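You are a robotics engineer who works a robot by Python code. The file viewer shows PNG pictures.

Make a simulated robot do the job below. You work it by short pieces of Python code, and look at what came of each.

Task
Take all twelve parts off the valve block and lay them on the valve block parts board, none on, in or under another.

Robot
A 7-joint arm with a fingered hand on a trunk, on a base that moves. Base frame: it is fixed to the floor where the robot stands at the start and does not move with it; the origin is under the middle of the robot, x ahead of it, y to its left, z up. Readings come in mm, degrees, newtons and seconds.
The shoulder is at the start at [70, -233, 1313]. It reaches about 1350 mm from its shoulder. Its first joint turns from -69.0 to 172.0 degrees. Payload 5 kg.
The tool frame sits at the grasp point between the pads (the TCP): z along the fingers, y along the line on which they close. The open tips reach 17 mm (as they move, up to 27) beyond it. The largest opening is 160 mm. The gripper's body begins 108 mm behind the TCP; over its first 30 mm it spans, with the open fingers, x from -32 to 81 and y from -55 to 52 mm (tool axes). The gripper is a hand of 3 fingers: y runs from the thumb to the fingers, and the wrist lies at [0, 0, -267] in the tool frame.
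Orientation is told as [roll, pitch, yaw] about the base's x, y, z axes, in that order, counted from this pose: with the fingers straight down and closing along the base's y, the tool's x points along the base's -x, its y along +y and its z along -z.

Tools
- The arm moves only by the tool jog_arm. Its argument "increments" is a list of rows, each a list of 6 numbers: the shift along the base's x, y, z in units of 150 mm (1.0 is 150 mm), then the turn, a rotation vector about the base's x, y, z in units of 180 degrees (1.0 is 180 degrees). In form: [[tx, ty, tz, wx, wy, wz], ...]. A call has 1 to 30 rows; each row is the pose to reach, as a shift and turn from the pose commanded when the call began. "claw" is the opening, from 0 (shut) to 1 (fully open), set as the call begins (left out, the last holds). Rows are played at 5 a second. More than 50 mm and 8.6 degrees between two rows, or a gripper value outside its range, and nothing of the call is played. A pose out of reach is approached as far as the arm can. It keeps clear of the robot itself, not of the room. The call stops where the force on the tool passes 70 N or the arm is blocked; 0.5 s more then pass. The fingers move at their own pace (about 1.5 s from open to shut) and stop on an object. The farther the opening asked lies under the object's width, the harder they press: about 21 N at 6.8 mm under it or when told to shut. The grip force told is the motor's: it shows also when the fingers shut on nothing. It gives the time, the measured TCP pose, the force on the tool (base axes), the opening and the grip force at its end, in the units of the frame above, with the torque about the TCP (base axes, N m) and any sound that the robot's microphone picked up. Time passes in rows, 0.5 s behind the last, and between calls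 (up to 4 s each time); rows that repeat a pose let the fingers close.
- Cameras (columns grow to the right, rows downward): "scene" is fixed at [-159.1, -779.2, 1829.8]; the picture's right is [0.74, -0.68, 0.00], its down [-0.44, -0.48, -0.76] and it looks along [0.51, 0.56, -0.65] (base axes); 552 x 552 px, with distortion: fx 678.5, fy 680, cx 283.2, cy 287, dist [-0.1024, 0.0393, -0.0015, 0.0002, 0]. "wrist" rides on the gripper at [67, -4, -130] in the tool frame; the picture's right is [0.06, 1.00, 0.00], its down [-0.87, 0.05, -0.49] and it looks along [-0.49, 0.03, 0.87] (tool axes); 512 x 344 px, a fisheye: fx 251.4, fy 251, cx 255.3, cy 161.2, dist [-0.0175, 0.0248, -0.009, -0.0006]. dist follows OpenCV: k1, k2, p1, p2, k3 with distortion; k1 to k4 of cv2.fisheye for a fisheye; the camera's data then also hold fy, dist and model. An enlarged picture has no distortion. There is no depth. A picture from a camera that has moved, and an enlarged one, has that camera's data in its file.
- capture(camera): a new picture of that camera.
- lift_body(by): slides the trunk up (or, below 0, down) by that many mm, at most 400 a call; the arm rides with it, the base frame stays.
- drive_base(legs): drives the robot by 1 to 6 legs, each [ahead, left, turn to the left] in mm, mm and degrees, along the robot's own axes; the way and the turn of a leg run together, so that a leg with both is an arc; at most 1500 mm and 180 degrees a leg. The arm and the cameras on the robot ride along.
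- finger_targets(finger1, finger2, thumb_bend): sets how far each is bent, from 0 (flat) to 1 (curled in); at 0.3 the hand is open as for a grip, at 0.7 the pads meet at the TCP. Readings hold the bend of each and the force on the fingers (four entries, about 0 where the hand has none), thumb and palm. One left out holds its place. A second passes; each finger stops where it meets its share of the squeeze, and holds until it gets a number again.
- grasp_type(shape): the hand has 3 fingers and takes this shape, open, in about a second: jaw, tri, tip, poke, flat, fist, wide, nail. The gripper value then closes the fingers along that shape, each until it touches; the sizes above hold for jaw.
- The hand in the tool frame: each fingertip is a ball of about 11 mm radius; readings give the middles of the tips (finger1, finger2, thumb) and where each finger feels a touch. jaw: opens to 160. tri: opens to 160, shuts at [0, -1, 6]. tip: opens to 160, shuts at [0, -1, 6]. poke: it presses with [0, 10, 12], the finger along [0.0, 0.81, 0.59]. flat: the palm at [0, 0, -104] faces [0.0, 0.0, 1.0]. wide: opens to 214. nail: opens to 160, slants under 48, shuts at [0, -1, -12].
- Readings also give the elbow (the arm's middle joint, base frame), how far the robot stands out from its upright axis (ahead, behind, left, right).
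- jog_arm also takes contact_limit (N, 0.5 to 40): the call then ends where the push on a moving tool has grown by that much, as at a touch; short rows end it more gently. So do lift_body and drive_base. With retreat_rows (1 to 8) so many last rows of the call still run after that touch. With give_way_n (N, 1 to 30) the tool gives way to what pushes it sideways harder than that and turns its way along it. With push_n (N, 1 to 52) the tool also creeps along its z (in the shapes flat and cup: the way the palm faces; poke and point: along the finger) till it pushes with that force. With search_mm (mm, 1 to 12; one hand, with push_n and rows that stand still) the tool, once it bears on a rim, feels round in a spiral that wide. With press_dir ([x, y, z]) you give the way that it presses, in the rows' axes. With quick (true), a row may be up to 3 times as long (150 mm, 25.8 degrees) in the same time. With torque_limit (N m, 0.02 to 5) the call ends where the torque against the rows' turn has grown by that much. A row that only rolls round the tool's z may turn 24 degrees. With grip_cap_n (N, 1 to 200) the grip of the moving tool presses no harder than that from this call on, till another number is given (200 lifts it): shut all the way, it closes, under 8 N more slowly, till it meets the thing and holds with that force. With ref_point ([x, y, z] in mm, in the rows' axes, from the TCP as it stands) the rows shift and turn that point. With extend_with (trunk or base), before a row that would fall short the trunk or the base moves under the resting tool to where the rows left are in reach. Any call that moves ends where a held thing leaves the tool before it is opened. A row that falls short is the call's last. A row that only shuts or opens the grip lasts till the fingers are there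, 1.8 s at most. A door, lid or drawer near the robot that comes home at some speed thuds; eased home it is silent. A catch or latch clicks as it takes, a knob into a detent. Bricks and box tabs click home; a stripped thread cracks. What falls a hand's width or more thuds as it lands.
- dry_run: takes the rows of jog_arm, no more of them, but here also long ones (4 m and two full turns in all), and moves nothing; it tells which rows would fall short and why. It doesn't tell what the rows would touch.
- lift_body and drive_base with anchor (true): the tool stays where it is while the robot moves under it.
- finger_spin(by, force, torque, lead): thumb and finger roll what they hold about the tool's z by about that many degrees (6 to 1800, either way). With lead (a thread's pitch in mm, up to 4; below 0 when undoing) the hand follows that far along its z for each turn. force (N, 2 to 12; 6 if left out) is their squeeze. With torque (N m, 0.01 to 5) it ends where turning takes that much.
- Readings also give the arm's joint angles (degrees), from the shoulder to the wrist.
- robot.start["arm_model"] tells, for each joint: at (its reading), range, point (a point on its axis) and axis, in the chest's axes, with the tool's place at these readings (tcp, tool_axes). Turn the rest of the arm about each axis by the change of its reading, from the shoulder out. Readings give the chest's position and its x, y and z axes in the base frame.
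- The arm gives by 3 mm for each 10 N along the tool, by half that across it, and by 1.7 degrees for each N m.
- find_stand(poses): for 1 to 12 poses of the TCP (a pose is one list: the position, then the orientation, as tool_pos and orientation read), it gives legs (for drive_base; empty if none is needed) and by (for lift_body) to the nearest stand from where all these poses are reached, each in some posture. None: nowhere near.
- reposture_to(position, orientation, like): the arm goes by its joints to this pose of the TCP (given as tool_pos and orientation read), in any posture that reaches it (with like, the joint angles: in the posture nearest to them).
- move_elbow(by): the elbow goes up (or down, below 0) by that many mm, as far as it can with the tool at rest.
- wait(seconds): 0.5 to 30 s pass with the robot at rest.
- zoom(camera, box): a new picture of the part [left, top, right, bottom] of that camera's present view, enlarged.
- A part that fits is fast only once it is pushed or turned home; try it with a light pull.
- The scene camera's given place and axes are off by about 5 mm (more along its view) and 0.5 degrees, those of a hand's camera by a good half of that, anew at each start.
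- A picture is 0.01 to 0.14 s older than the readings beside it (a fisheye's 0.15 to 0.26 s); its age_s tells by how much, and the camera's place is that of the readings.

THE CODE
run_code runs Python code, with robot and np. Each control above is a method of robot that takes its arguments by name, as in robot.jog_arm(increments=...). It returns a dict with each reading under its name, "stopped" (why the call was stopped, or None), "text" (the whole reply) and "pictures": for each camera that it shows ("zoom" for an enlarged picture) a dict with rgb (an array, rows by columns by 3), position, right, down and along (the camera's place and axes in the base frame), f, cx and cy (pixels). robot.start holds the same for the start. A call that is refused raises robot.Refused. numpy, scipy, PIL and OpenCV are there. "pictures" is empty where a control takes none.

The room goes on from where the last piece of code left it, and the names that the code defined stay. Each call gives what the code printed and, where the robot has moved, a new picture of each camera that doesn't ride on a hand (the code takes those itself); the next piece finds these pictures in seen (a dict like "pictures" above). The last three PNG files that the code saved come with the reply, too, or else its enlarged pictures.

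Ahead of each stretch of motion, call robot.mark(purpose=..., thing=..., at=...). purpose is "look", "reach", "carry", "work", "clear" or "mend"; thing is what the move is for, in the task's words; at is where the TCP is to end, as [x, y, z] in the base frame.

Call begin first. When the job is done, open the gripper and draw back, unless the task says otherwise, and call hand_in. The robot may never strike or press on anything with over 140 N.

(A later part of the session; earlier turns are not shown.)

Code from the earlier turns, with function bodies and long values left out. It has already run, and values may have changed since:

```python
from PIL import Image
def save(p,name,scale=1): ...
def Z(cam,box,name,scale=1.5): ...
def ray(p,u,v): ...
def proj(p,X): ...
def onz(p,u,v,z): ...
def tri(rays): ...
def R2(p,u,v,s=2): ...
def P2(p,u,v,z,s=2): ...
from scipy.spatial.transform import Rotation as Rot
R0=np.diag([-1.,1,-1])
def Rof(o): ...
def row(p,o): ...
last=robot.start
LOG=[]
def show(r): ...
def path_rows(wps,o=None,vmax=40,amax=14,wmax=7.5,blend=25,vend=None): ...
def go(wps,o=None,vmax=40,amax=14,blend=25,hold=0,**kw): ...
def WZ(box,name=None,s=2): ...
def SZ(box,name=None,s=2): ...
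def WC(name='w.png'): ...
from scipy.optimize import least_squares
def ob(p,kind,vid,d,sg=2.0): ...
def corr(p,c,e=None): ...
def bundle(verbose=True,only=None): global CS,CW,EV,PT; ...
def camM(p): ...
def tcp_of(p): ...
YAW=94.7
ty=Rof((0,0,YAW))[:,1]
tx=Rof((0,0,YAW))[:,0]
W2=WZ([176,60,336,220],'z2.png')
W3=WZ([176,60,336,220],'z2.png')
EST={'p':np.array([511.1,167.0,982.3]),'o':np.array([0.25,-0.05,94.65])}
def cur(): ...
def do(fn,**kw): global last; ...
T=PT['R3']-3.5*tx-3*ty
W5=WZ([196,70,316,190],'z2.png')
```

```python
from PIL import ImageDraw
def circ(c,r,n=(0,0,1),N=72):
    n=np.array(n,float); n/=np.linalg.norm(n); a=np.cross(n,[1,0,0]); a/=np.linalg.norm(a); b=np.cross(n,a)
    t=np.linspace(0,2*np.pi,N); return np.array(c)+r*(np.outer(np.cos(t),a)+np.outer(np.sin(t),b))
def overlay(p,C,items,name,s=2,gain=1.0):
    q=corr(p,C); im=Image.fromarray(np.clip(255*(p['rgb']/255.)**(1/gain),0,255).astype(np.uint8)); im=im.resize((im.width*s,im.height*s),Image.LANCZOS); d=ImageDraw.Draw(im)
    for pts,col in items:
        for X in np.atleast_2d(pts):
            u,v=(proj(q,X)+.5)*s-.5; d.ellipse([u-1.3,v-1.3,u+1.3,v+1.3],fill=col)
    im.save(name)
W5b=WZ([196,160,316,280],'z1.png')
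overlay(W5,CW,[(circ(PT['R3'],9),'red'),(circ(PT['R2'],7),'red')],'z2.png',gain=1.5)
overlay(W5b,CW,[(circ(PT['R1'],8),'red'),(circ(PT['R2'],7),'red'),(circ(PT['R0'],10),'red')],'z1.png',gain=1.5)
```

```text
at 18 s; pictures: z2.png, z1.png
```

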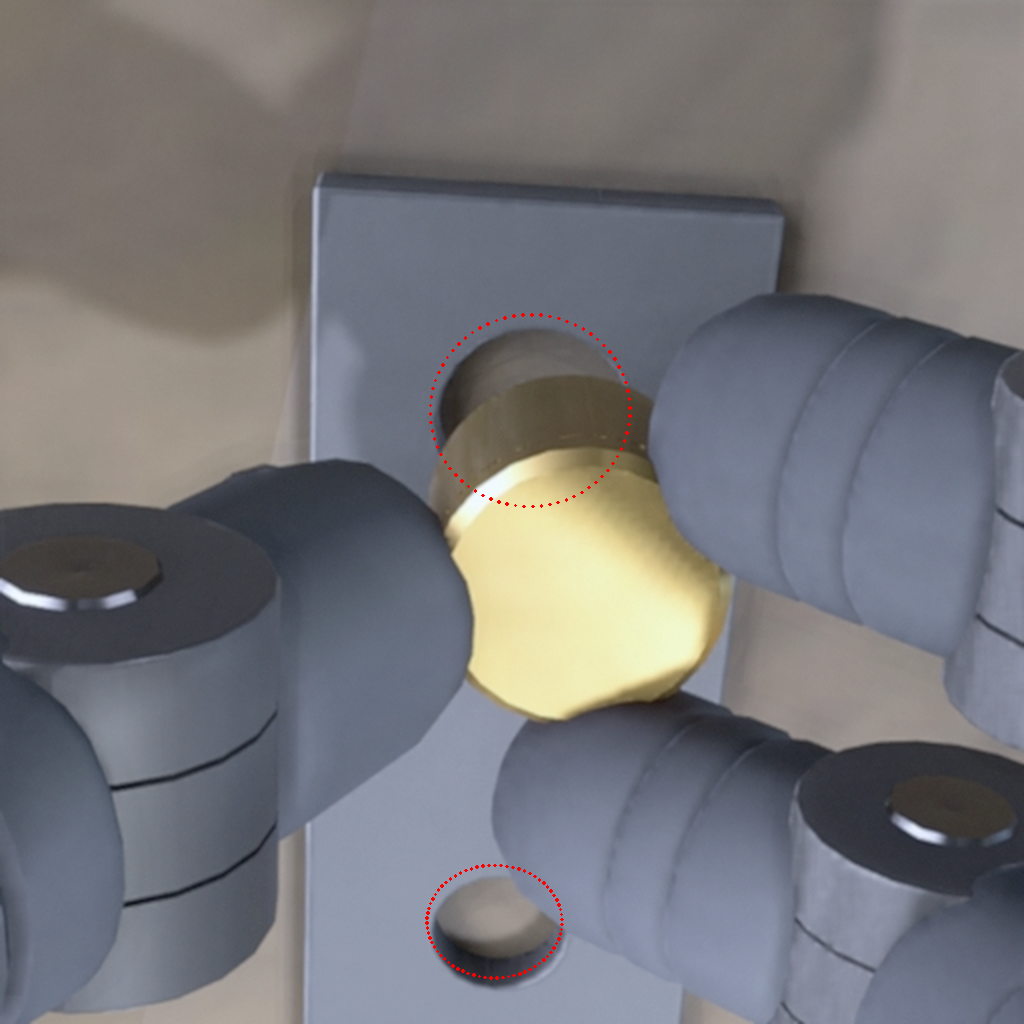

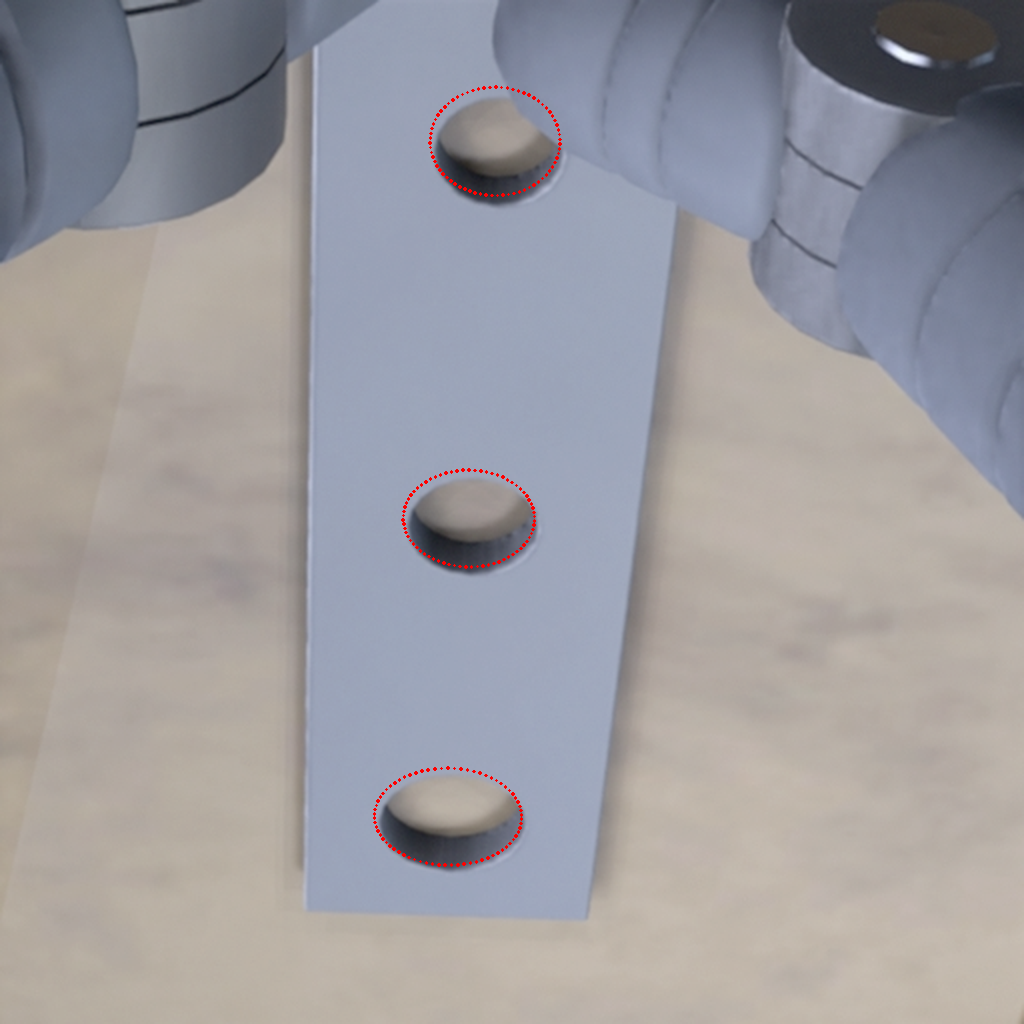

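```python
ob(W5b,'w',5,dict(R2=(499,151),R1=(472,526),R0=(451,822)))
ob(W5,'w',5,dict(R3=(534,425)),3)
ob(W2,'w',2,dict(Pb=(541,507),c1=(673,630),c2=(374,616),B0=(294,812),F0=(779,850)))
bundle()
def fit_plug(p,top_pts,low_pts,r,h=16.5,zt=3.3,name=None):
    q=corr(p,CW); tp,to=tcp_of(p); R=Rof(to)
    def geo(x):
        n=np.array([x[3],x[4],1.]); n/=np.linalg.norm(n); return tp+R@x[:3],R@n
    def res(x):
        c,n=geo(x); out=[]
        for pts,cc in ((top_pts,c),(low_pts,c+h*n)):
            for u,v in pts:
                o,d=R2(q,u,v); X=o+d*((cc-o)@n)/(d@n); out.append((np.linalg.norm(X-cc)-r)/0.15)
        out+= [(x[2]-zt)/1.0,x[3]/0.15,x[4]/0.15]
        return out
    s=least_squares(res,[0,2,zt,0,0]); c,n=geo(s.x)
    with np.printoptions(precision=2): print('plug in tool',s.x,'tilt deg',np.degrees(s.x[3:]),'res',np.round(s.fun,1))
    return c,n,tp
c,n,tp=fit_plug(W5,[(575,447),(500,471),(447,528),(640,454),(732,585),(715,645),(490,697),(545,720)],[(570,375),(500,393),(450,438),(431,495),(630,386)],11)
foot=c+24*n; print('foot',foot,'hole',PT['R3'],'tcp',tp)
overlay(W5,CW,[(circ(PT['R3'],9),'red'),(circ(c,11,n),'blue'),(circ(c+16.5*n,11,n),'blue'),(circ(foot,8,n),'green')],'z2.png',gain=1.5)
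```

```text
rms 0.5056315316719087 CW [-0.41  4.73  1.14 -0.41 -0.27 -0.05] CS [-1.87  0.22  4.78  0.07  0.01  0.48]
{0: array([-0.01,  0.  ,  0.01, -0.06,  0.  , -0.04]), 1: array([-0.03,  0.02, -0.58, -0.11, -0.04,  0.01]), 2: array([-0.06, -0.03,  0.49,  0.17,  0.07,  0.03]), 5: array([ 0.05, -0.12, -0.08, -0.01, -0.  , -0.  ])}
tips [ 0.44  1.55  0.74 -0.01 -1.64  0.54 -0.27  0.37  0.52  0.74]
B0 [538.1 285.8 871.8] [0.5 0.5 0.9]
B1 [533.7 340.8 871.8] [0.5 0.5 0.9]
B2 [529.3 395.7 871.8] [0.6 0.6 0.9]
B3 [524.8 450.6 871.8] [0.7 0.7 0.9]
F0 [438.6 277.6 877. ] [0.5 0.5 0.9]
F1 [434.  332.5 877. ] [0.5 0.5 0.9]
F2 [429.4 387.3 877. ] [0.6 0.5 0.9]
F3 [424.8 442.2 877. ] [0.7 0.6 0.9]
Pb [508.3 163.9 979.9] [0.4 0.5 0.8]
Pg [518.8  31.7 979.9] [0.6 0.7 0.8]
Pr [515.3  75.7 979.9] [0.5 0.6 0.8]
Py [511.8 119.7 979.9] [0.4 0.5 0.8]
R0 [498.8 -88.5 868.2] [0.6 0.9 1.1]
R1 [ 503.4 -143.3  868.2] [0.6 0.9 1.1]
R2 [ 507.9 -198.2  868.2] [0.6 0.8 1.1]
R3 [ 512.5 -253.1  868.2] [0.6 0.8 1.1]
c1 [488.7 184.5 963.3] [0.4 0.5 0.8]
[165.1, 165.3, 165.2, 132.6]
plug in tool [ 2.19  5.61  3.25 -0.02 -0.04] tilt deg [-0.93 -2.48] res [-0.4  0.1  0.1  0.3 -0.1  0.1 -0.  -0.1 -0.5 -0.2  0.5 -0.1  0.4 -0.1
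 -0.1 -0.3]
foot [ 510.5 -254.1  882.9] hole [ 512.5 -253.1  868.2] tcp [ 515.  -251.9  910.1]
at 18 s; pictures: z2.png
```

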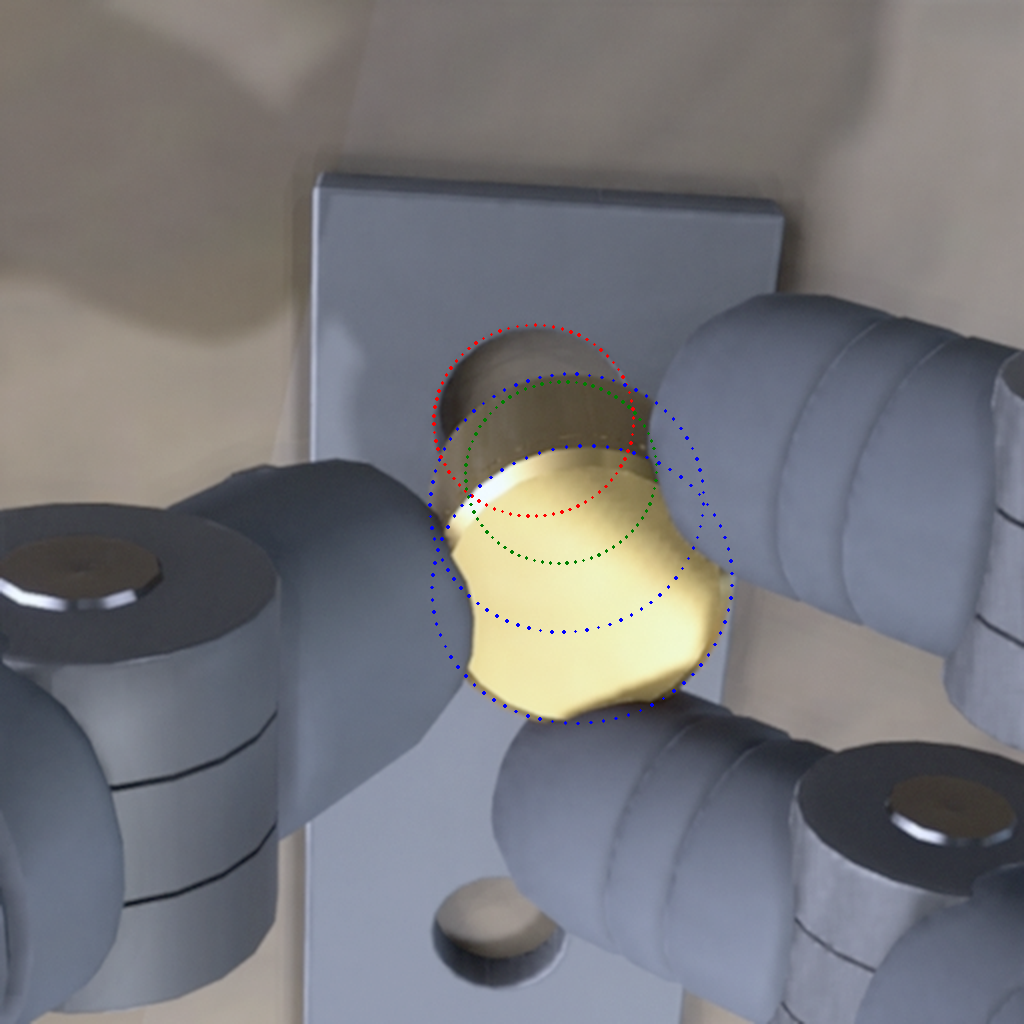

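```python
def rel(pts,**kw): return do(robot.jog_arm,increments=[[float(p[0])/150,float(p[1])/150,float(p[2])/150,0,0,0] for p in pts],**kw)
dx,dy=2.3,1.0
rel([(dx*.6,dy*.6,-4),(dx,dy,-8),(dx,dy,-12),(dx,dy,-15),(dx,dy,-18),(dx,dy,-20.5),(dx,dy,-22.5),(dx,dy,-24.5)],contact_limit=2.5)
W6=WZ([196,70,316,190]); print(tcp_of(W6))
overlay(W6,CW,[(circ(PT['R3'],9),'red'),(circ(PT['R3']+[0,0,17],11),'blue')],'z2.png',gain=1.5)
```

```text
t 20.1 pos [519.1, -250.6, 889.5] ori [0.2, 0.3, 94.7] F [-1.4, 0.0, 0.8] T [0.02, 0.0, -0.03] open 9.3 grip 12.3 stopped stopped in row 7: the force on the tool changed by as much as was asked; the commanded pose now lies on the row's line, as far along as the tool got
  tips [[14.9, 18.7, 6.3], [-14.5, 10.1, 5.5], [-0.3, -14.6, 4.4]] ff [10.3, 4.7, 0.0, 0.0, 9.3, 0.0] J [114.4, 71.4, -128.7, 128.2, -73.7, -3.8, -41.2]
  > touch: [[9.7, 13.2, 6.6], [-7.0, 8.9, 6.2], [1.9, -5.0, 6.2]]
  > joints allow a turn about the tool's z of: [210.0, -130.0]
  > stopped in row 7: the force on the tool changed by as much as was asked; the commanded pose now lies on the row's line, as far along as the tool got
  est [ 519.1 -250.6  889.5] [ 0.2  0.3 94.7] meas-est [ 1.8 -1.   5.6]
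(array([ 520.4, -250.1,  889.3]), array([ 0.3,  0.2, 94.7]))
at 20 s; pictures: scene, z2.png
```

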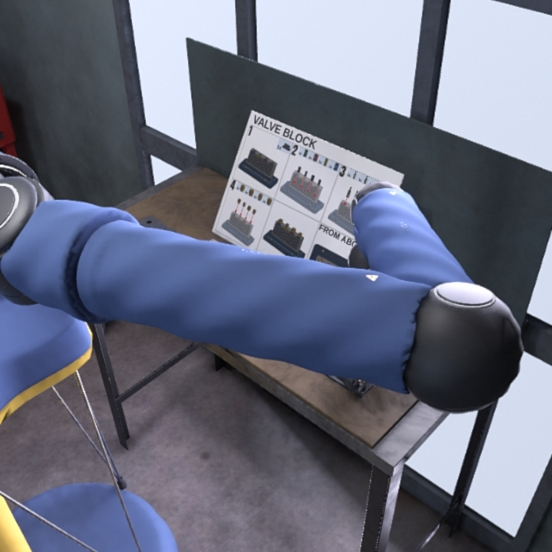

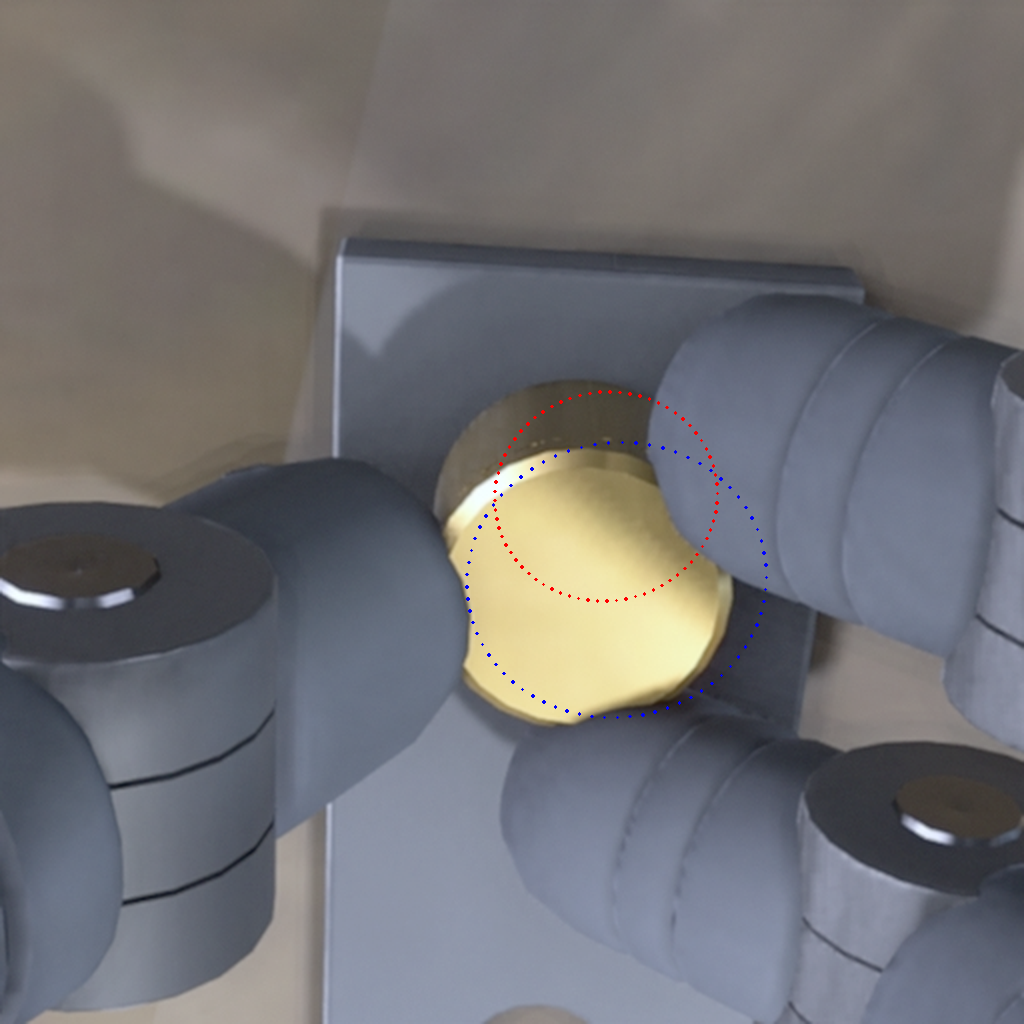

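```python
def release(claw,up,hold=3):
    rows=[[0,0,0,0,0,0]]*hold+[[0,0,z/150,0,0,0] for z in up]
    return do(robot.jog_arm,increments=rows,claw=claw)
EST['p']=np.array([518.5,-250.3,889.4])
robot.mark(purpose='clear',thing='blue plug',at=[518,-250,925])
release(0.26,(6,18,34))
W7=WZ([196,60,316,180]); overlay(W7,CW,[(circ(PT['R3']+[0,0,17],11),'blue')],'z1.png',gain=1.5)
G=PT['Py']-3.3*ty; G[2]=982
robot.mark(purpose='reach',thing='yellow plug',at=list(map(float,G)))
go([(516,-215,975),(514,-40,1030),G+[0,0,48],G],o=(0,0,YAW),blend=45)
W8=WZ([196,70,316,190]); print(tcp_of(W8)); overlay(W8,CW,[(circ(PT['Py']-[0,0,.6],9),'blue')],'z2.png')
```

```text
t 22.6 pos [516.9, -247.8, 923.3] ori [0.1, 0.3, 94.8] F [0.4, -0.6, 0.0] T [0.02, -0.01, 0.01] open 41.6 grip 0.1 stopped None
  tips [[14.6, 31.7, 5.6], [-14.5, 30.0, 6.0], [-0.4, -33.1, 5.7]] ff [0.0, 0.0, 0.0, 0.0, 0.1, 0.0] J [116.9, 72.1, -126.5, 129.6, -77.1, -1.0, -40.2]
  > joints allow a turn about the tool's z of: [210.0, -130.0]
  est [ 518.  -249.6  923.4] [ 0.2  0.3 94.7] meas-est [-1.6  2.5 -0.1]
t 25.7 pos [513.3, 118.7, 982.7] ori [0.1, 0.1, 94.7] F [0.2, -0.3, -0.6] T [0.02, -0.04, 0.01] open 41.6 grip 0.1 stopped None
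  tips [[14.6, 31.7, 5.6], [-14.5, 30.0, 6.0], [-0.4, -33.1, 5.7]] ff [0.1, 0.0, 0.0, 0.1, 0.0, 0.0] J [112.5, 29.1, -112.5, 134.9, -68.7, 6.1, 8.1]
  > joints allow a turn about the tool's z of: [160.0, -180.0]
  est [514.6 119.6 982.2] [ 0.   0.  94.7] meas-est [-1.8 -1.3  0.7]
(array([514.7, 121.2, 983. ]), array([ 0.1, -0. , 94.7]))
at 26 s; pictures: scene, z1.png, z2.png
```

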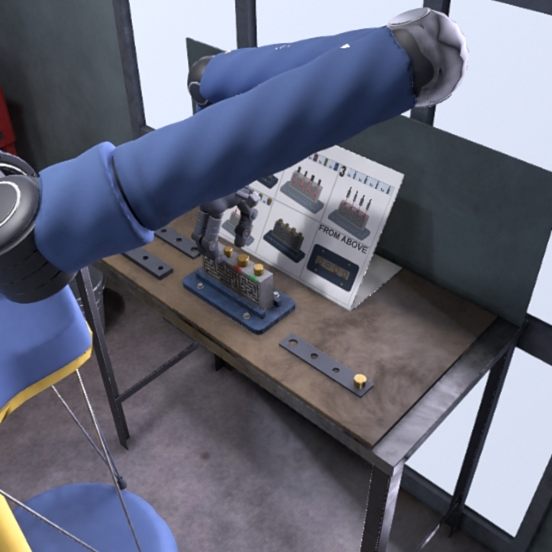

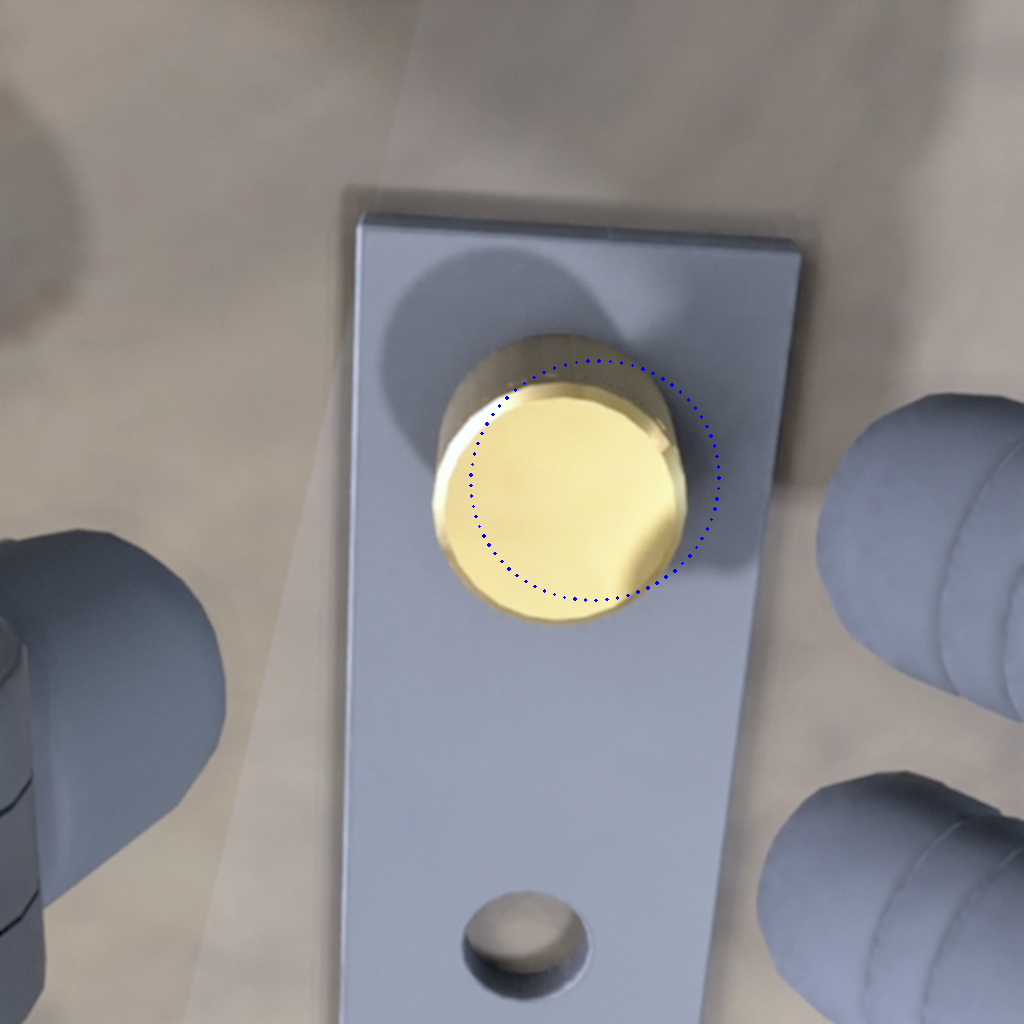

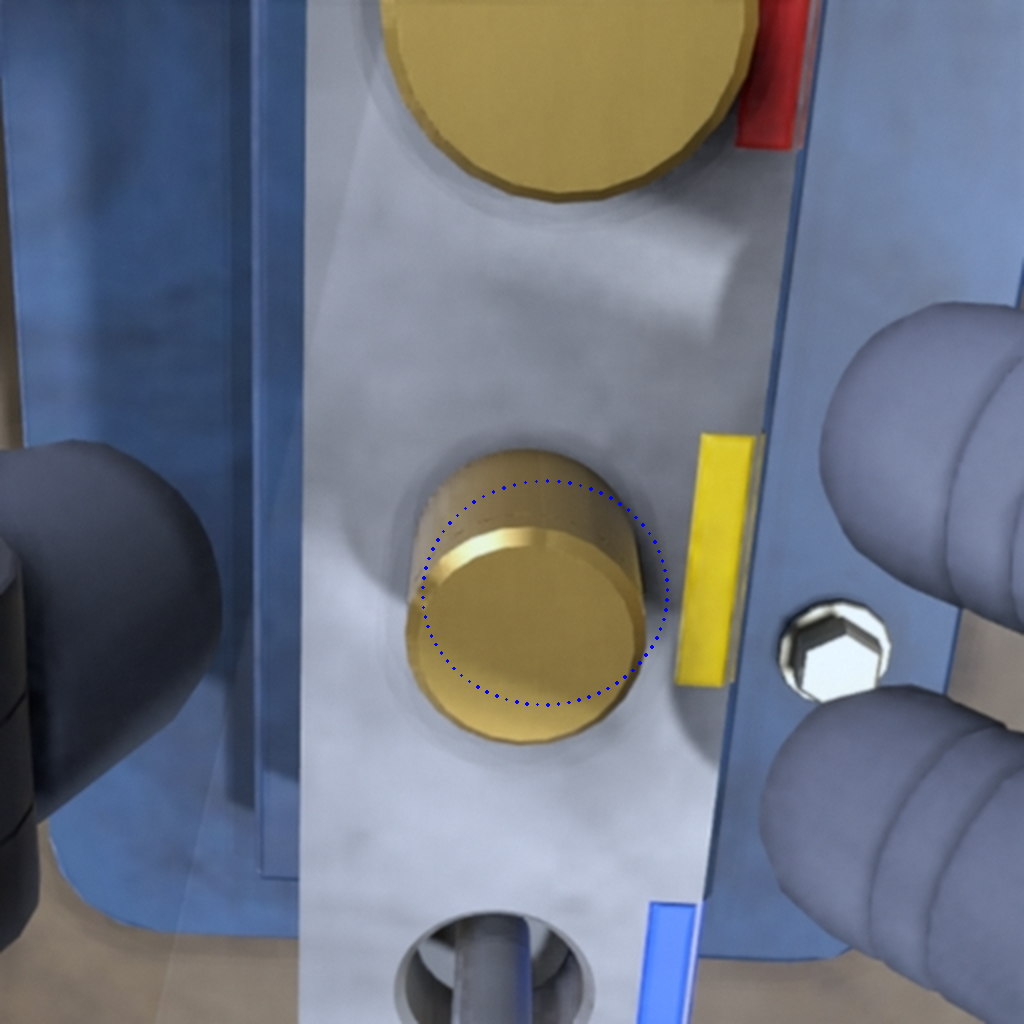

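```python
def intool(p,u,v,zt):
    q=corr(p,CW); tp,to=tcp_of(p); R=Rof(to); o,d=R2(q,u,v); o=R.T@(o-tp); d=R.T@d
    return o+d*(zt-o[2])/d[2]
e=intool(W8,526,636,3.2); print(e, intool(W3,549,513,3.2))
sh=(e[0]-0.0)*tx+(e[1]-3.3)*ty; print(sh)
robot.mark(purpose='reach',thing='yellow plug',at=list(map(float,cur()[0]+sh)))
rel([sh]*10,claw=0.0,grip_cap_n=15)
W9=WZ([196,70,316,190],'z2.png')
```

```text
[-1.8  1.7  3.2] [2.2 4.2 3.2]
[ 1.4  1.9 -0. ]
t 28.2 pos [515.0, 120.3, 981.5] ori [0.0, 0.1, 94.7] F [2.2, 0.2, 0.4] T [0.02, -0.03, -0.01] open 5.5 grip 15.5 stopped None
  tips [[14.9, 12.8, 6.7], [-14.4, 10.3, 5.9], [-0.2, -13.5, 5.1]] ff [7.1, 5.1, 0.0, 0.1, 13.0, 0.1] J [112.3, 29.0, -112.5, 134.7, -68.7, 5.9, 8.0]
  > mean force: [0.81, 0.34, 0.14]
  > touch: [[7.6, 8.7, 6.3], [-7.3, 6.8, 5.4], [0.7, -4.2, 5.0]]
  > joints allow a turn about the tool's z of: [160.0, -180.0]
  est [515.7 121.2 982. ] [ 0.   0.1 94.7] meas-est [-1.  -1.2 -0.7]
at 28 s; pictures: scene, z2.png
```

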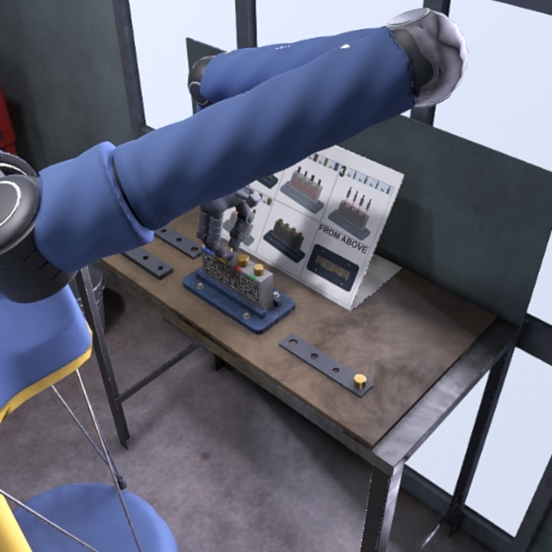

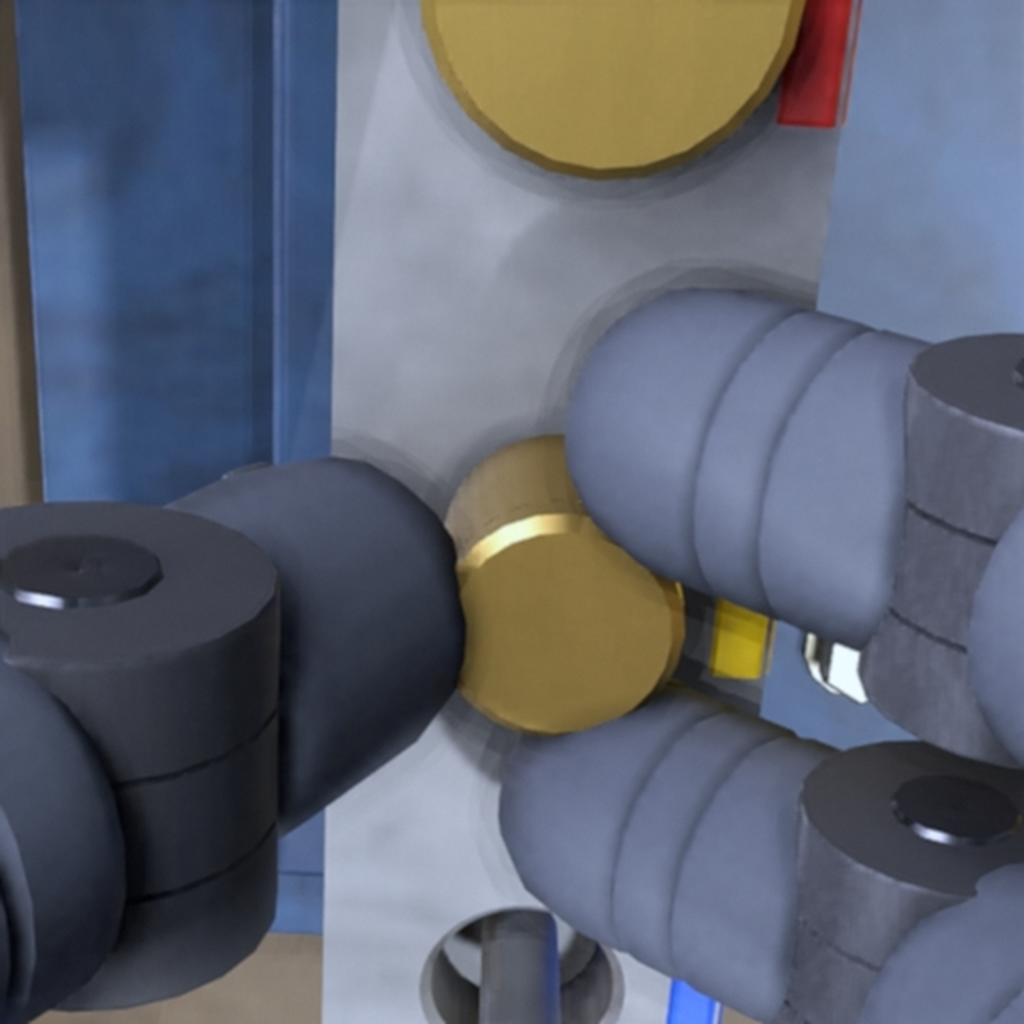

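```python
print(intool(W9,562,624,3.2))
T=PT['R2']-0.3*tx-4.2*ty; T[2]=906
robot.mark(purpose='carry',thing='yellow plug',at=[float(T[0]),float(T[1]),888.])
r=rel([(0,0,z) for z in (3,7,12,17,22,27,32)],contact_limit=14)
if not r['stopped'] and r['grip_force']>5:
    go([cur()[0]+[0,-10,16],(514,-40,1025),T+[0,0,40],T],o=(0,0,YAW),blend=55)
W10=WZ([196,70,316,190]); print(tcp_of(W10))
overlay(W10,CW,[(circ(PT['R2'],7),'red'),(circ(PT['R1'],8),'red')],'z2.png',gain=1.5)
```

```text
[-0.6  4.3  3.2]
t 29.9 pos [516.3, 120.5, 1013.2] ori [0.0, 0.0, 94.7] F [-0.1, -0.1, -0.6] T [0.0, 0.02, -0.01] open 4.8 grip 15.1 stopped None
  tips [[14.1, 14.0, 5.3], [-14.5, 10.5, 6.2], [0.3, -12.5, 4.3]] ff [10.2, 7.2, 0.1, 0.0, 13.6, 0.0] J [115.3, 29.7, -111.0, 135.0, -69.2, 9.7, 8.1]
  > touch: [[9.8, 10.4, 6.0], [-7.6, 8.7, 5.3], [0.0, -3.8, 4.6]]
  > joints allow a turn about the tool's z of: [160.0, -180.0]
  > heard: pop
  est [ 515.9  121.  1013.8] [ 0.   0.  94.7] meas-est [ 0.6 -0.7 -0.8]
t 32.9 pos [511.9, -197.6, 902.6] ori [0.0, 0.0, 94.7] F [-0.2, 0.1, 0.1] T [0.03, -0.01, -0.03] open 4.8 grip 15.2 stopped None
  tips [[14.1, 14.0, 5.3], [-14.5, 10.5, 6.2], [0.3, -12.5, 4.3]] ff [9.8, 6.8, 0.0, 0.0, 13.5, 0.0] J [114.0, 66.8, -127.0, 132.4, -73.1, -3.1, -32.9]
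  > touch: [[9.0, 9.4, 7.0], [-7.9, 8.4, 6.2], [1.2, -3.9, 4.8]]
  > joints allow a turn about the tool's z of: [200.0, -140.0]
  est [ 512.  -197.6  905. ] [ 0.   0.  94.7] meas-est [-0.2 -0.  -3.4]
(array([ 513.3, -196.1,  902.4]), array([-0. , -0.1, 94.7]))
at 33 s; pictures: scene, z2.png
```

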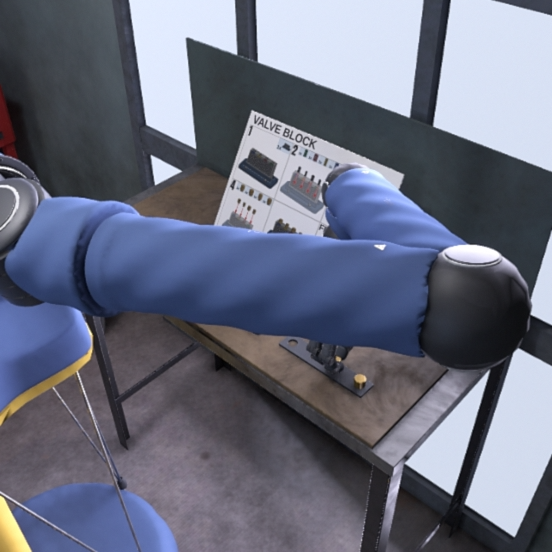

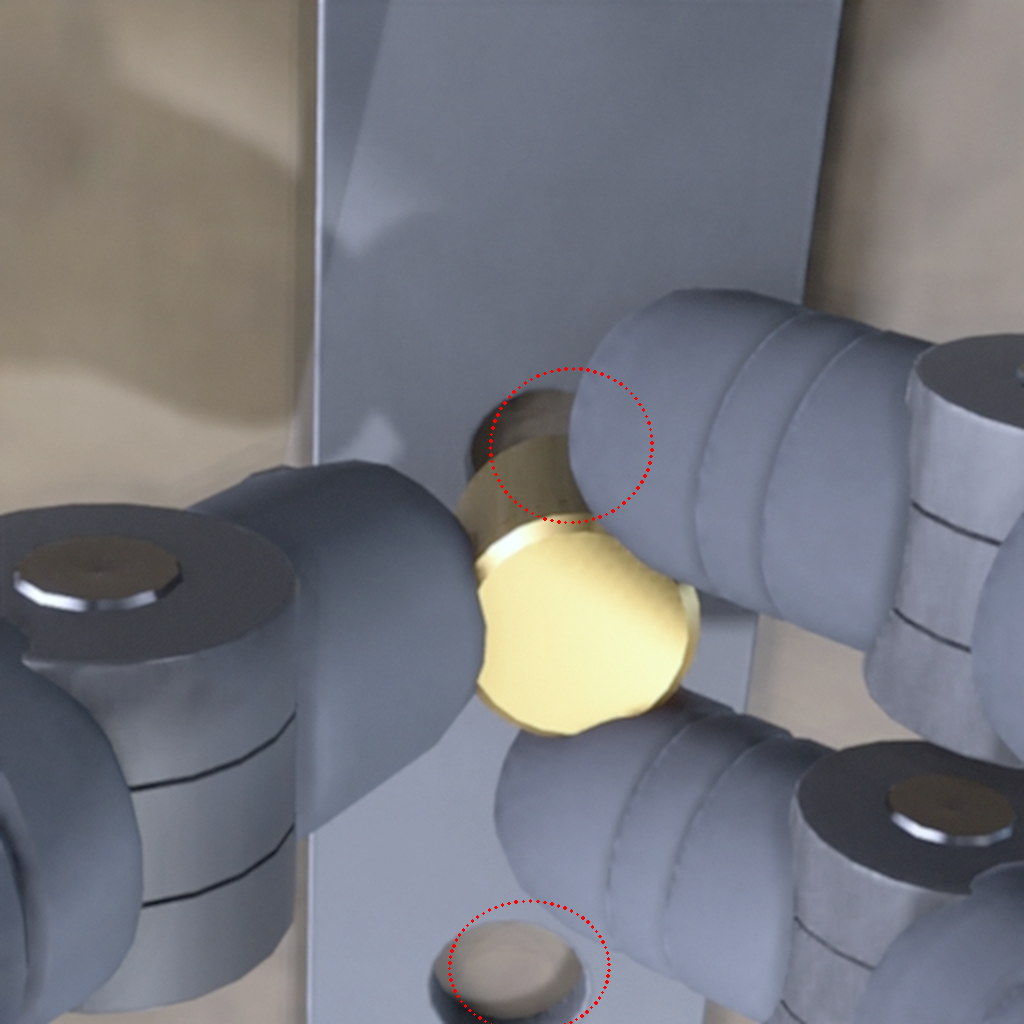

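```python
c,n,tp=fit_plug(W10,[(570,514),(510,532),(476,562),(699,620),(682,678),(555,737),(490,708)],[(562,436),(500,456),(458,508)],9)
H=P2(corr(W10,CW),551,467,868.2); foot=c+23*n; print('foot',foot,'hole',H,H-foot)
```

```text
plug in tool [-0.55  5.31  2.32 -0.02 -0.03] tilt deg [-0.9  -1.86] res [-0.1  0.3  0.3  0.5  0.1  0.5  0.1  0.2  0.1  0.1 -1.  -0.1 -0.2]
foot [ 508.7 -195.5  877.1] hole [ 509.4 -196.1  868.2] [ 0.6 -0.6 -8.9]
at 33 s; pictures: none, as the robot has not moved
```

```python
def lower(dx,dy,depth,limit=2.5,first=4):
    zs=list(np.arange(first,depth-4,4.0)); zs+=list(np.arange(zs[-1]+2.5,depth+2.4,2.5))
    return rel([(dx*(0.7 if i==0 else 1),dy*(0.7 if i==0 else 1),-z) for i,z in enumerate(zs)],contact_limit=limit)
lower(0.6,-0.6,17)
W11=WZ([196,70,316,190]); print(tcp_of(W11))
overlay(W11,CW,[(circ(PT['R2'],7),'red'),(circ(PT['R1'],8),'red')],'z2.png',gain=1.5)
SZ([290,315,382,407],'z1.png')
```

```text
t 34.4 pos [512.1, -197.6, 888.1] ori [0.1, 0.1, 94.7] F [-0.1, -0.5, -0.3] T [0.03, 0.01, -0.01] open 4.8 grip 14.8 stopped None
  tips [[14.1, 14.0, 5.3], [-14.5, 10.5, 6.2], [0.3, -12.5, 4.3]] ff [9.8, 6.8, 0.1, 0.1, 13.4, 0.0] J [112.4, 66.8, -127.2, 131.8, -72.1, -4.5, -33.5]
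  > touch: [[9.4, 9.9, 6.0], [-8.2, 7.8, 6.0], [1.3, -3.8, 4.9]]
  > joints allow a turn about the tool's z of: [200.0, -140.0]
  est [ 512.5 -198.   888. ] [ 0.   0.  94.7] meas-est [-0.5  0.6  0.1]
(array([ 512.9, -198. ,  888.9]), array([-0. , -0.1, 94.6]))
at 34 s; pictures: scene, z2.png, z1.png
```

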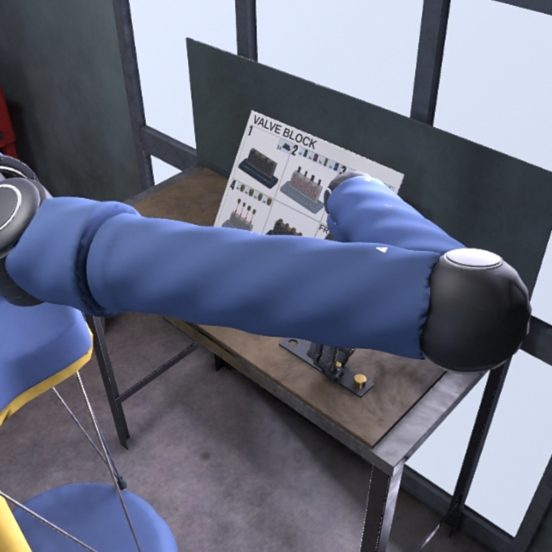

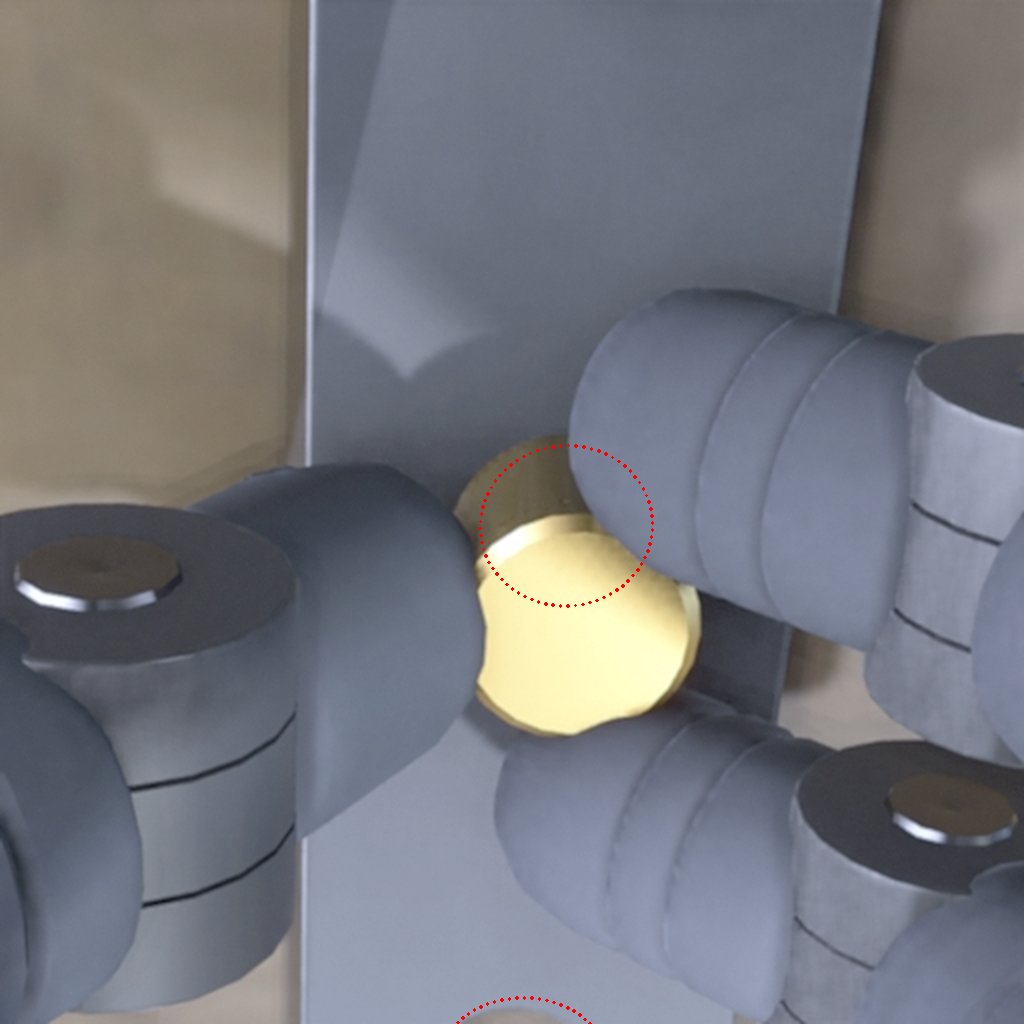

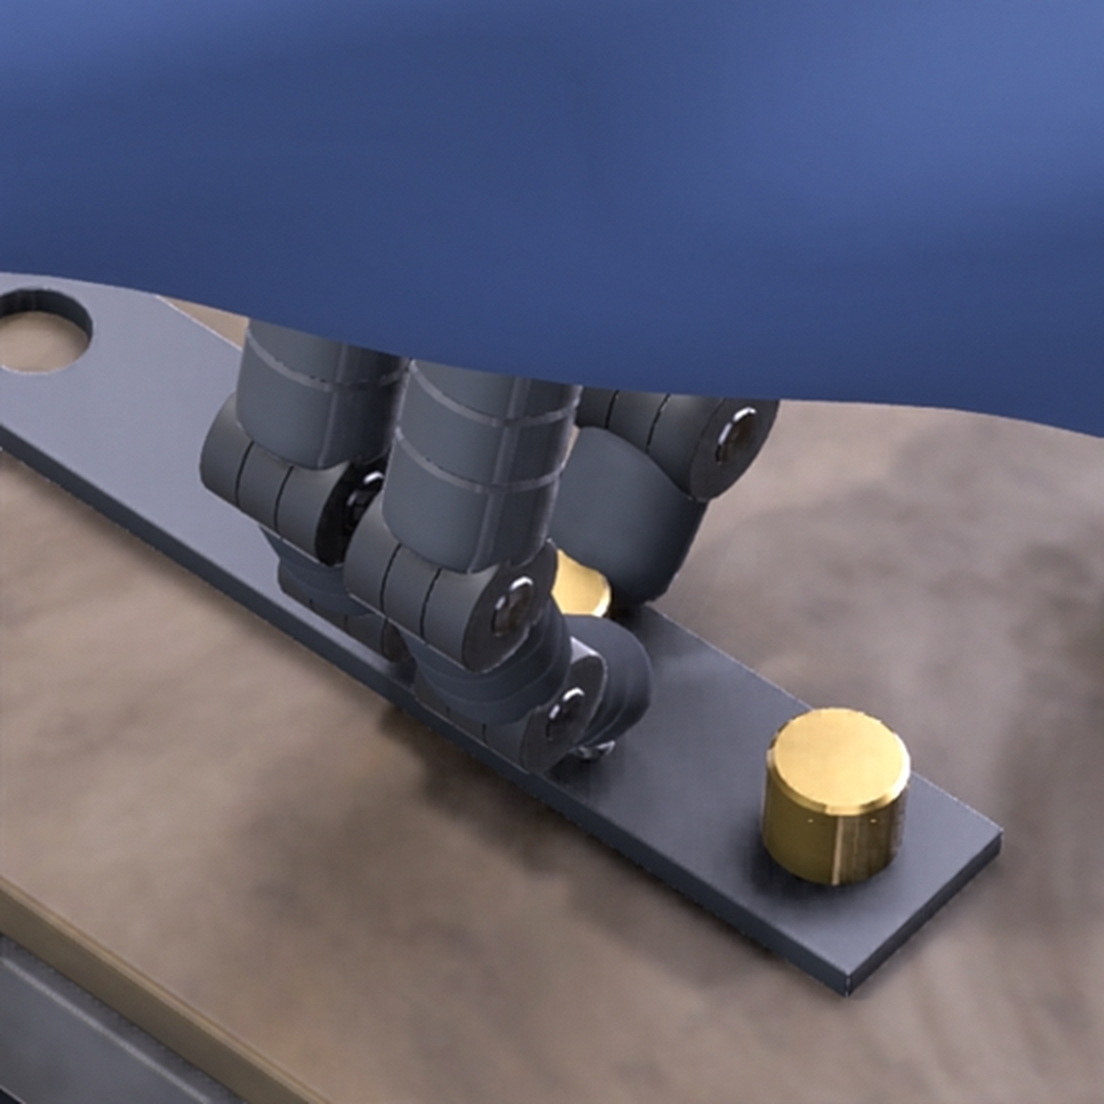

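```python
def release_go(claw,thing,nxt,wps,blend=45,o=None):
    p=cur()[0]
    robot.mark(purpose='clear',thing=thing,at=[float(p[0]),float(p[1]),float(p[2]+30)])
    release(claw,(6,16,30))
    robot.mark(purpose='reach',thing=nxt,at=list(map(float,wps[-1])))
    return go(wps,o=(0,0,YAW) if o is None else o,blend=blend)
G=PT['Pr']-3.2*ty; G[2]=982
release_go(0.28,'yellow plug','red plug',[(513,-170,975),(515,-40,1025),G+[0,0,43],G])
W12=WZ([196,70,316,190]); print(tcp_of(W12)); overlay(W12,CW,[(circ(PT['Pr']-[0,0,.6],12),'blue')],'z2.png')
```

```text
t 37.1 pos [512.8, -198.3, 919.9] ori [-0.1, -0.1, 94.7] F [0.3, -0.1, 0.1] T [-0.02, 0.0, 0.02] open 45.5 grip 0.1 stopped None
  tips [[15.0, 32.8, 6.0], [-15.2, 32.8, 6.1], [0.0, -33.7, 5.1]] ff [0.0, 0.0, 0.0, 0.0, 0.0, 0.1] J [115.3, 67.3, -126.2, 132.7, -74.4, -1.6, -32.8]
  > joints allow a turn about the tool's z of: [200.0, -140.0]
  est [ 512.6 -198.1  918.6] [-0.  -0.  94.7] meas-est [ 0.3 -0.3  1.9]
t 39.7 pos [516.3, 74.2, 984.3] ori [0.1, 0.0, 94.8] F [0.5, 0.7, -0.6] T [0.0, 0.02, 0.01] open 45.5 grip 0.0 stopped None
  tips [[15.0, 32.8, 6.0], [-15.2, 32.8, 6.1], [0.0, -33.7, 5.1]] ff [0.0, 0.1, 0.1, 0.1, 0.1, 0.1] J [113.4, 34.5, -114.2, 136.1, -69.4, 5.8, 3.6]
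  > joints allow a turn about the tool's z of: [170.0, -170.0]
  est [517.8  75.4 982.7] [ 0.   0.  94.7] meas-est [-2.2 -1.8  2.3]
(array([518.3,  75.4, 985. ]), array([ 0.1, -0.1, 94.6]))
at 40 s; pictures: scene, z2.png
```

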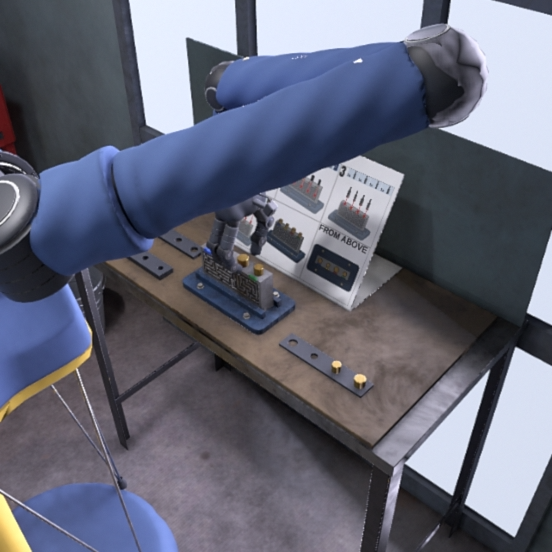

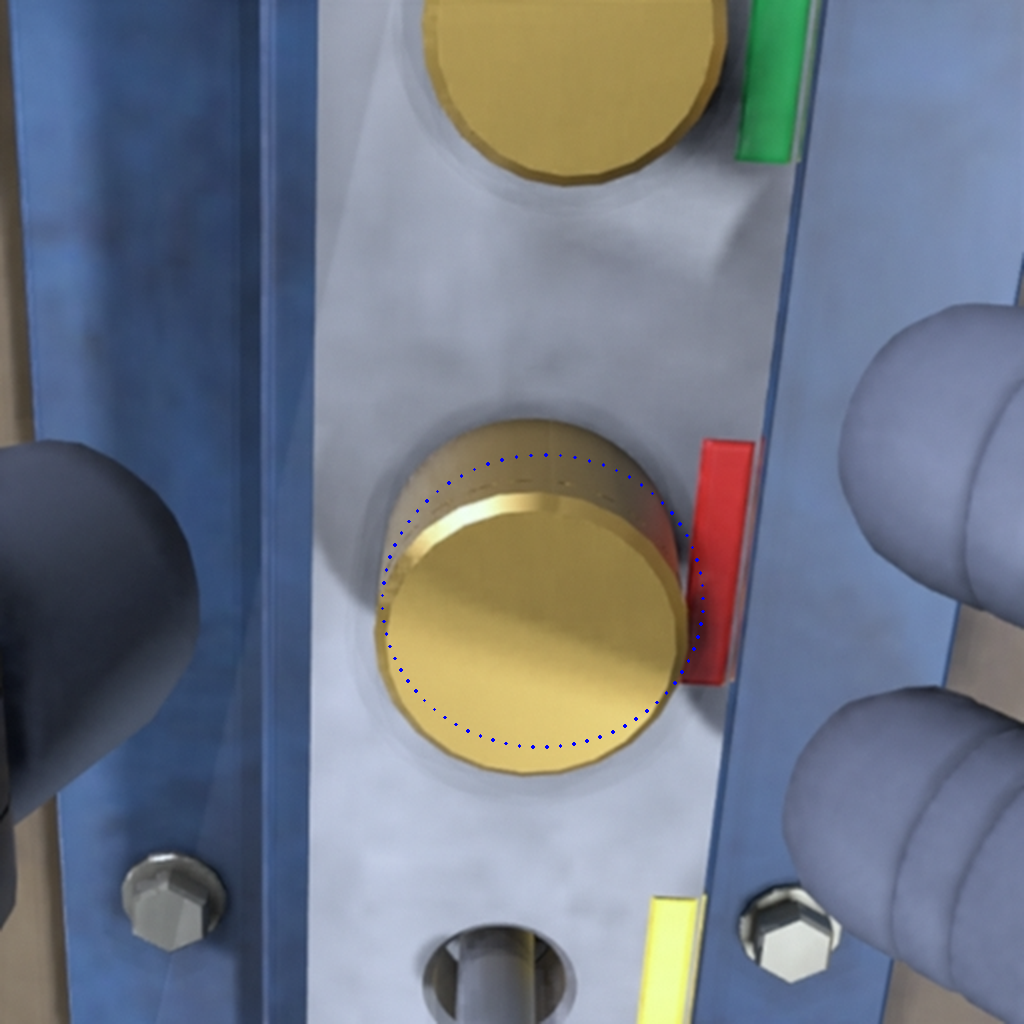

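```python
e=intool(W12,533,633,5.0); print(e)
sh=(e[0]+0.8)*tx+(e[1]-3.3)*ty+[0,0,-2]; print(sh)
r=rel([sh]*10,claw=0.0,grip_cap_n=15)
def pull_carry(thing,hole,zh=906):
    T=PT[hole]-0.3*tx-4.2*ty; T[2]=zh
    robot.mark(purpose='carry',thing=thing,at=[float(T[0]),float(T[1]),888.])
    r=rel([(0,0,z) for z in (3,7,12,17,22,27,32)],contact_limit=14)
    if not r['stopped'] and r['grip_force']>5:
        p=cur()[0]
        go([p+[0,-8,12],(T[0]+3,max(T[1]+25,-60),1025),T+[0,0,40],T],o=(0,0,YAW),blend=50)
if r['grip_force']>10: pull_carry('red plug','R0')
W13=WZ([196,70,316,190]); print(tcp_of(W13))
overlay(W13,CW,[(circ(PT['R0'],10),'red')],'z2.png',gain=1.5)
```

```text
[-2.4  2.3  5. ]
[ 0.9  1.7 -2. ]
t 42.1 pos [518.4, 75.7, 980.5] ori [0.1, -0.1, 94.8] F [-2.5, 0.3, 0.3] T [0.0, 0.01, 0.03] open 14.6 grip 14.5 stopped None
  tips [[14.2, 16.3, 6.6], [-14.6, 15.8, 6.3], [0.4, -18.2, 4.5]] ff [5.4, 6.8, 0.1, 0.0, 9.9, 0.0] J [113.0, 34.4, -114.3, 135.8, -69.3, 5.5, 3.4]
  > mean force: [-1.15, 0.32, 0.17]
  > touch: [[8.9, 10.7, 5.8], [-8.5, 10.8, 6.5], [-0.6, -8.3, 3.8]]
  > joints allow a turn about the tool's z of: [170.0, -170.0]
  est [518.6  76.7 980.6] [ 0.1 -0.  94.8] meas-est [-0.3 -1.4 -0.2]
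t 43.8 pos [519.5, 78.5, 1012.8] ori [0.0, -0.1, 94.8] F [0.0, 0.1, -0.4] T [-0.03, -0.01, -0.03] open 14.9 grip 14.8 stopped None
  tips [[14.2, 16.3, 6.6], [-14.6, 15.8, 6.3], [0.4, -18.2, 4.5]] ff [6.8, 7.2, 0.1, 0.0, 11.7, 0.0] J [115.4, 34.8, -112.3, 136.0, -70.4, 9.0, 3.8]
  > touch: [[8.9, 9.8, 6.7], [-9.2, 10.9, 7.1], [-0.2, -8.9, 3.6]]
  > joints allow a turn about the tool's z of: [170.0, -170.0]
  > heard: pop
  est [ 518.9   77.2 1012.7] [ 0.  -0.1 94.8] meas-est [0.9 1.8 0.2]
t 46.2 pos [503.1, -87.8, 906.7] ori [0.0, 0.0, 94.8] F [-0.5, 0.4, -0.3] T [-0.01, 0.0, 0.02] open 14.9 grip 14.6 stopped None
  tips [[14.2, 16.3, 6.6], [-14.6, 15.8, 6.3], [0.4, -18.2, 4.5]] ff [6.7, 8.0, 0.0, 0.1, 12.3, 0.1] J [110.1, 54.1, -123.4, 136.7, -70.2, -4.2, -16.5]
  > touch: [[9.2, 9.8, 5.4], [-9.4, 10.5, 6.1], [0.0, -9.0, 3.6]]
  > joints allow a turn about the tool's z of: [190.0, -150.0]
  est [503.  -87.8 906.2] [ 0.   0.  94.7] meas-est [0.1 0.  0.7]
(array([504.5, -88.6, 908.6]), array([-0. ,  0. , 94.7]))
at 46 s; pictures: scene, z2.png
```

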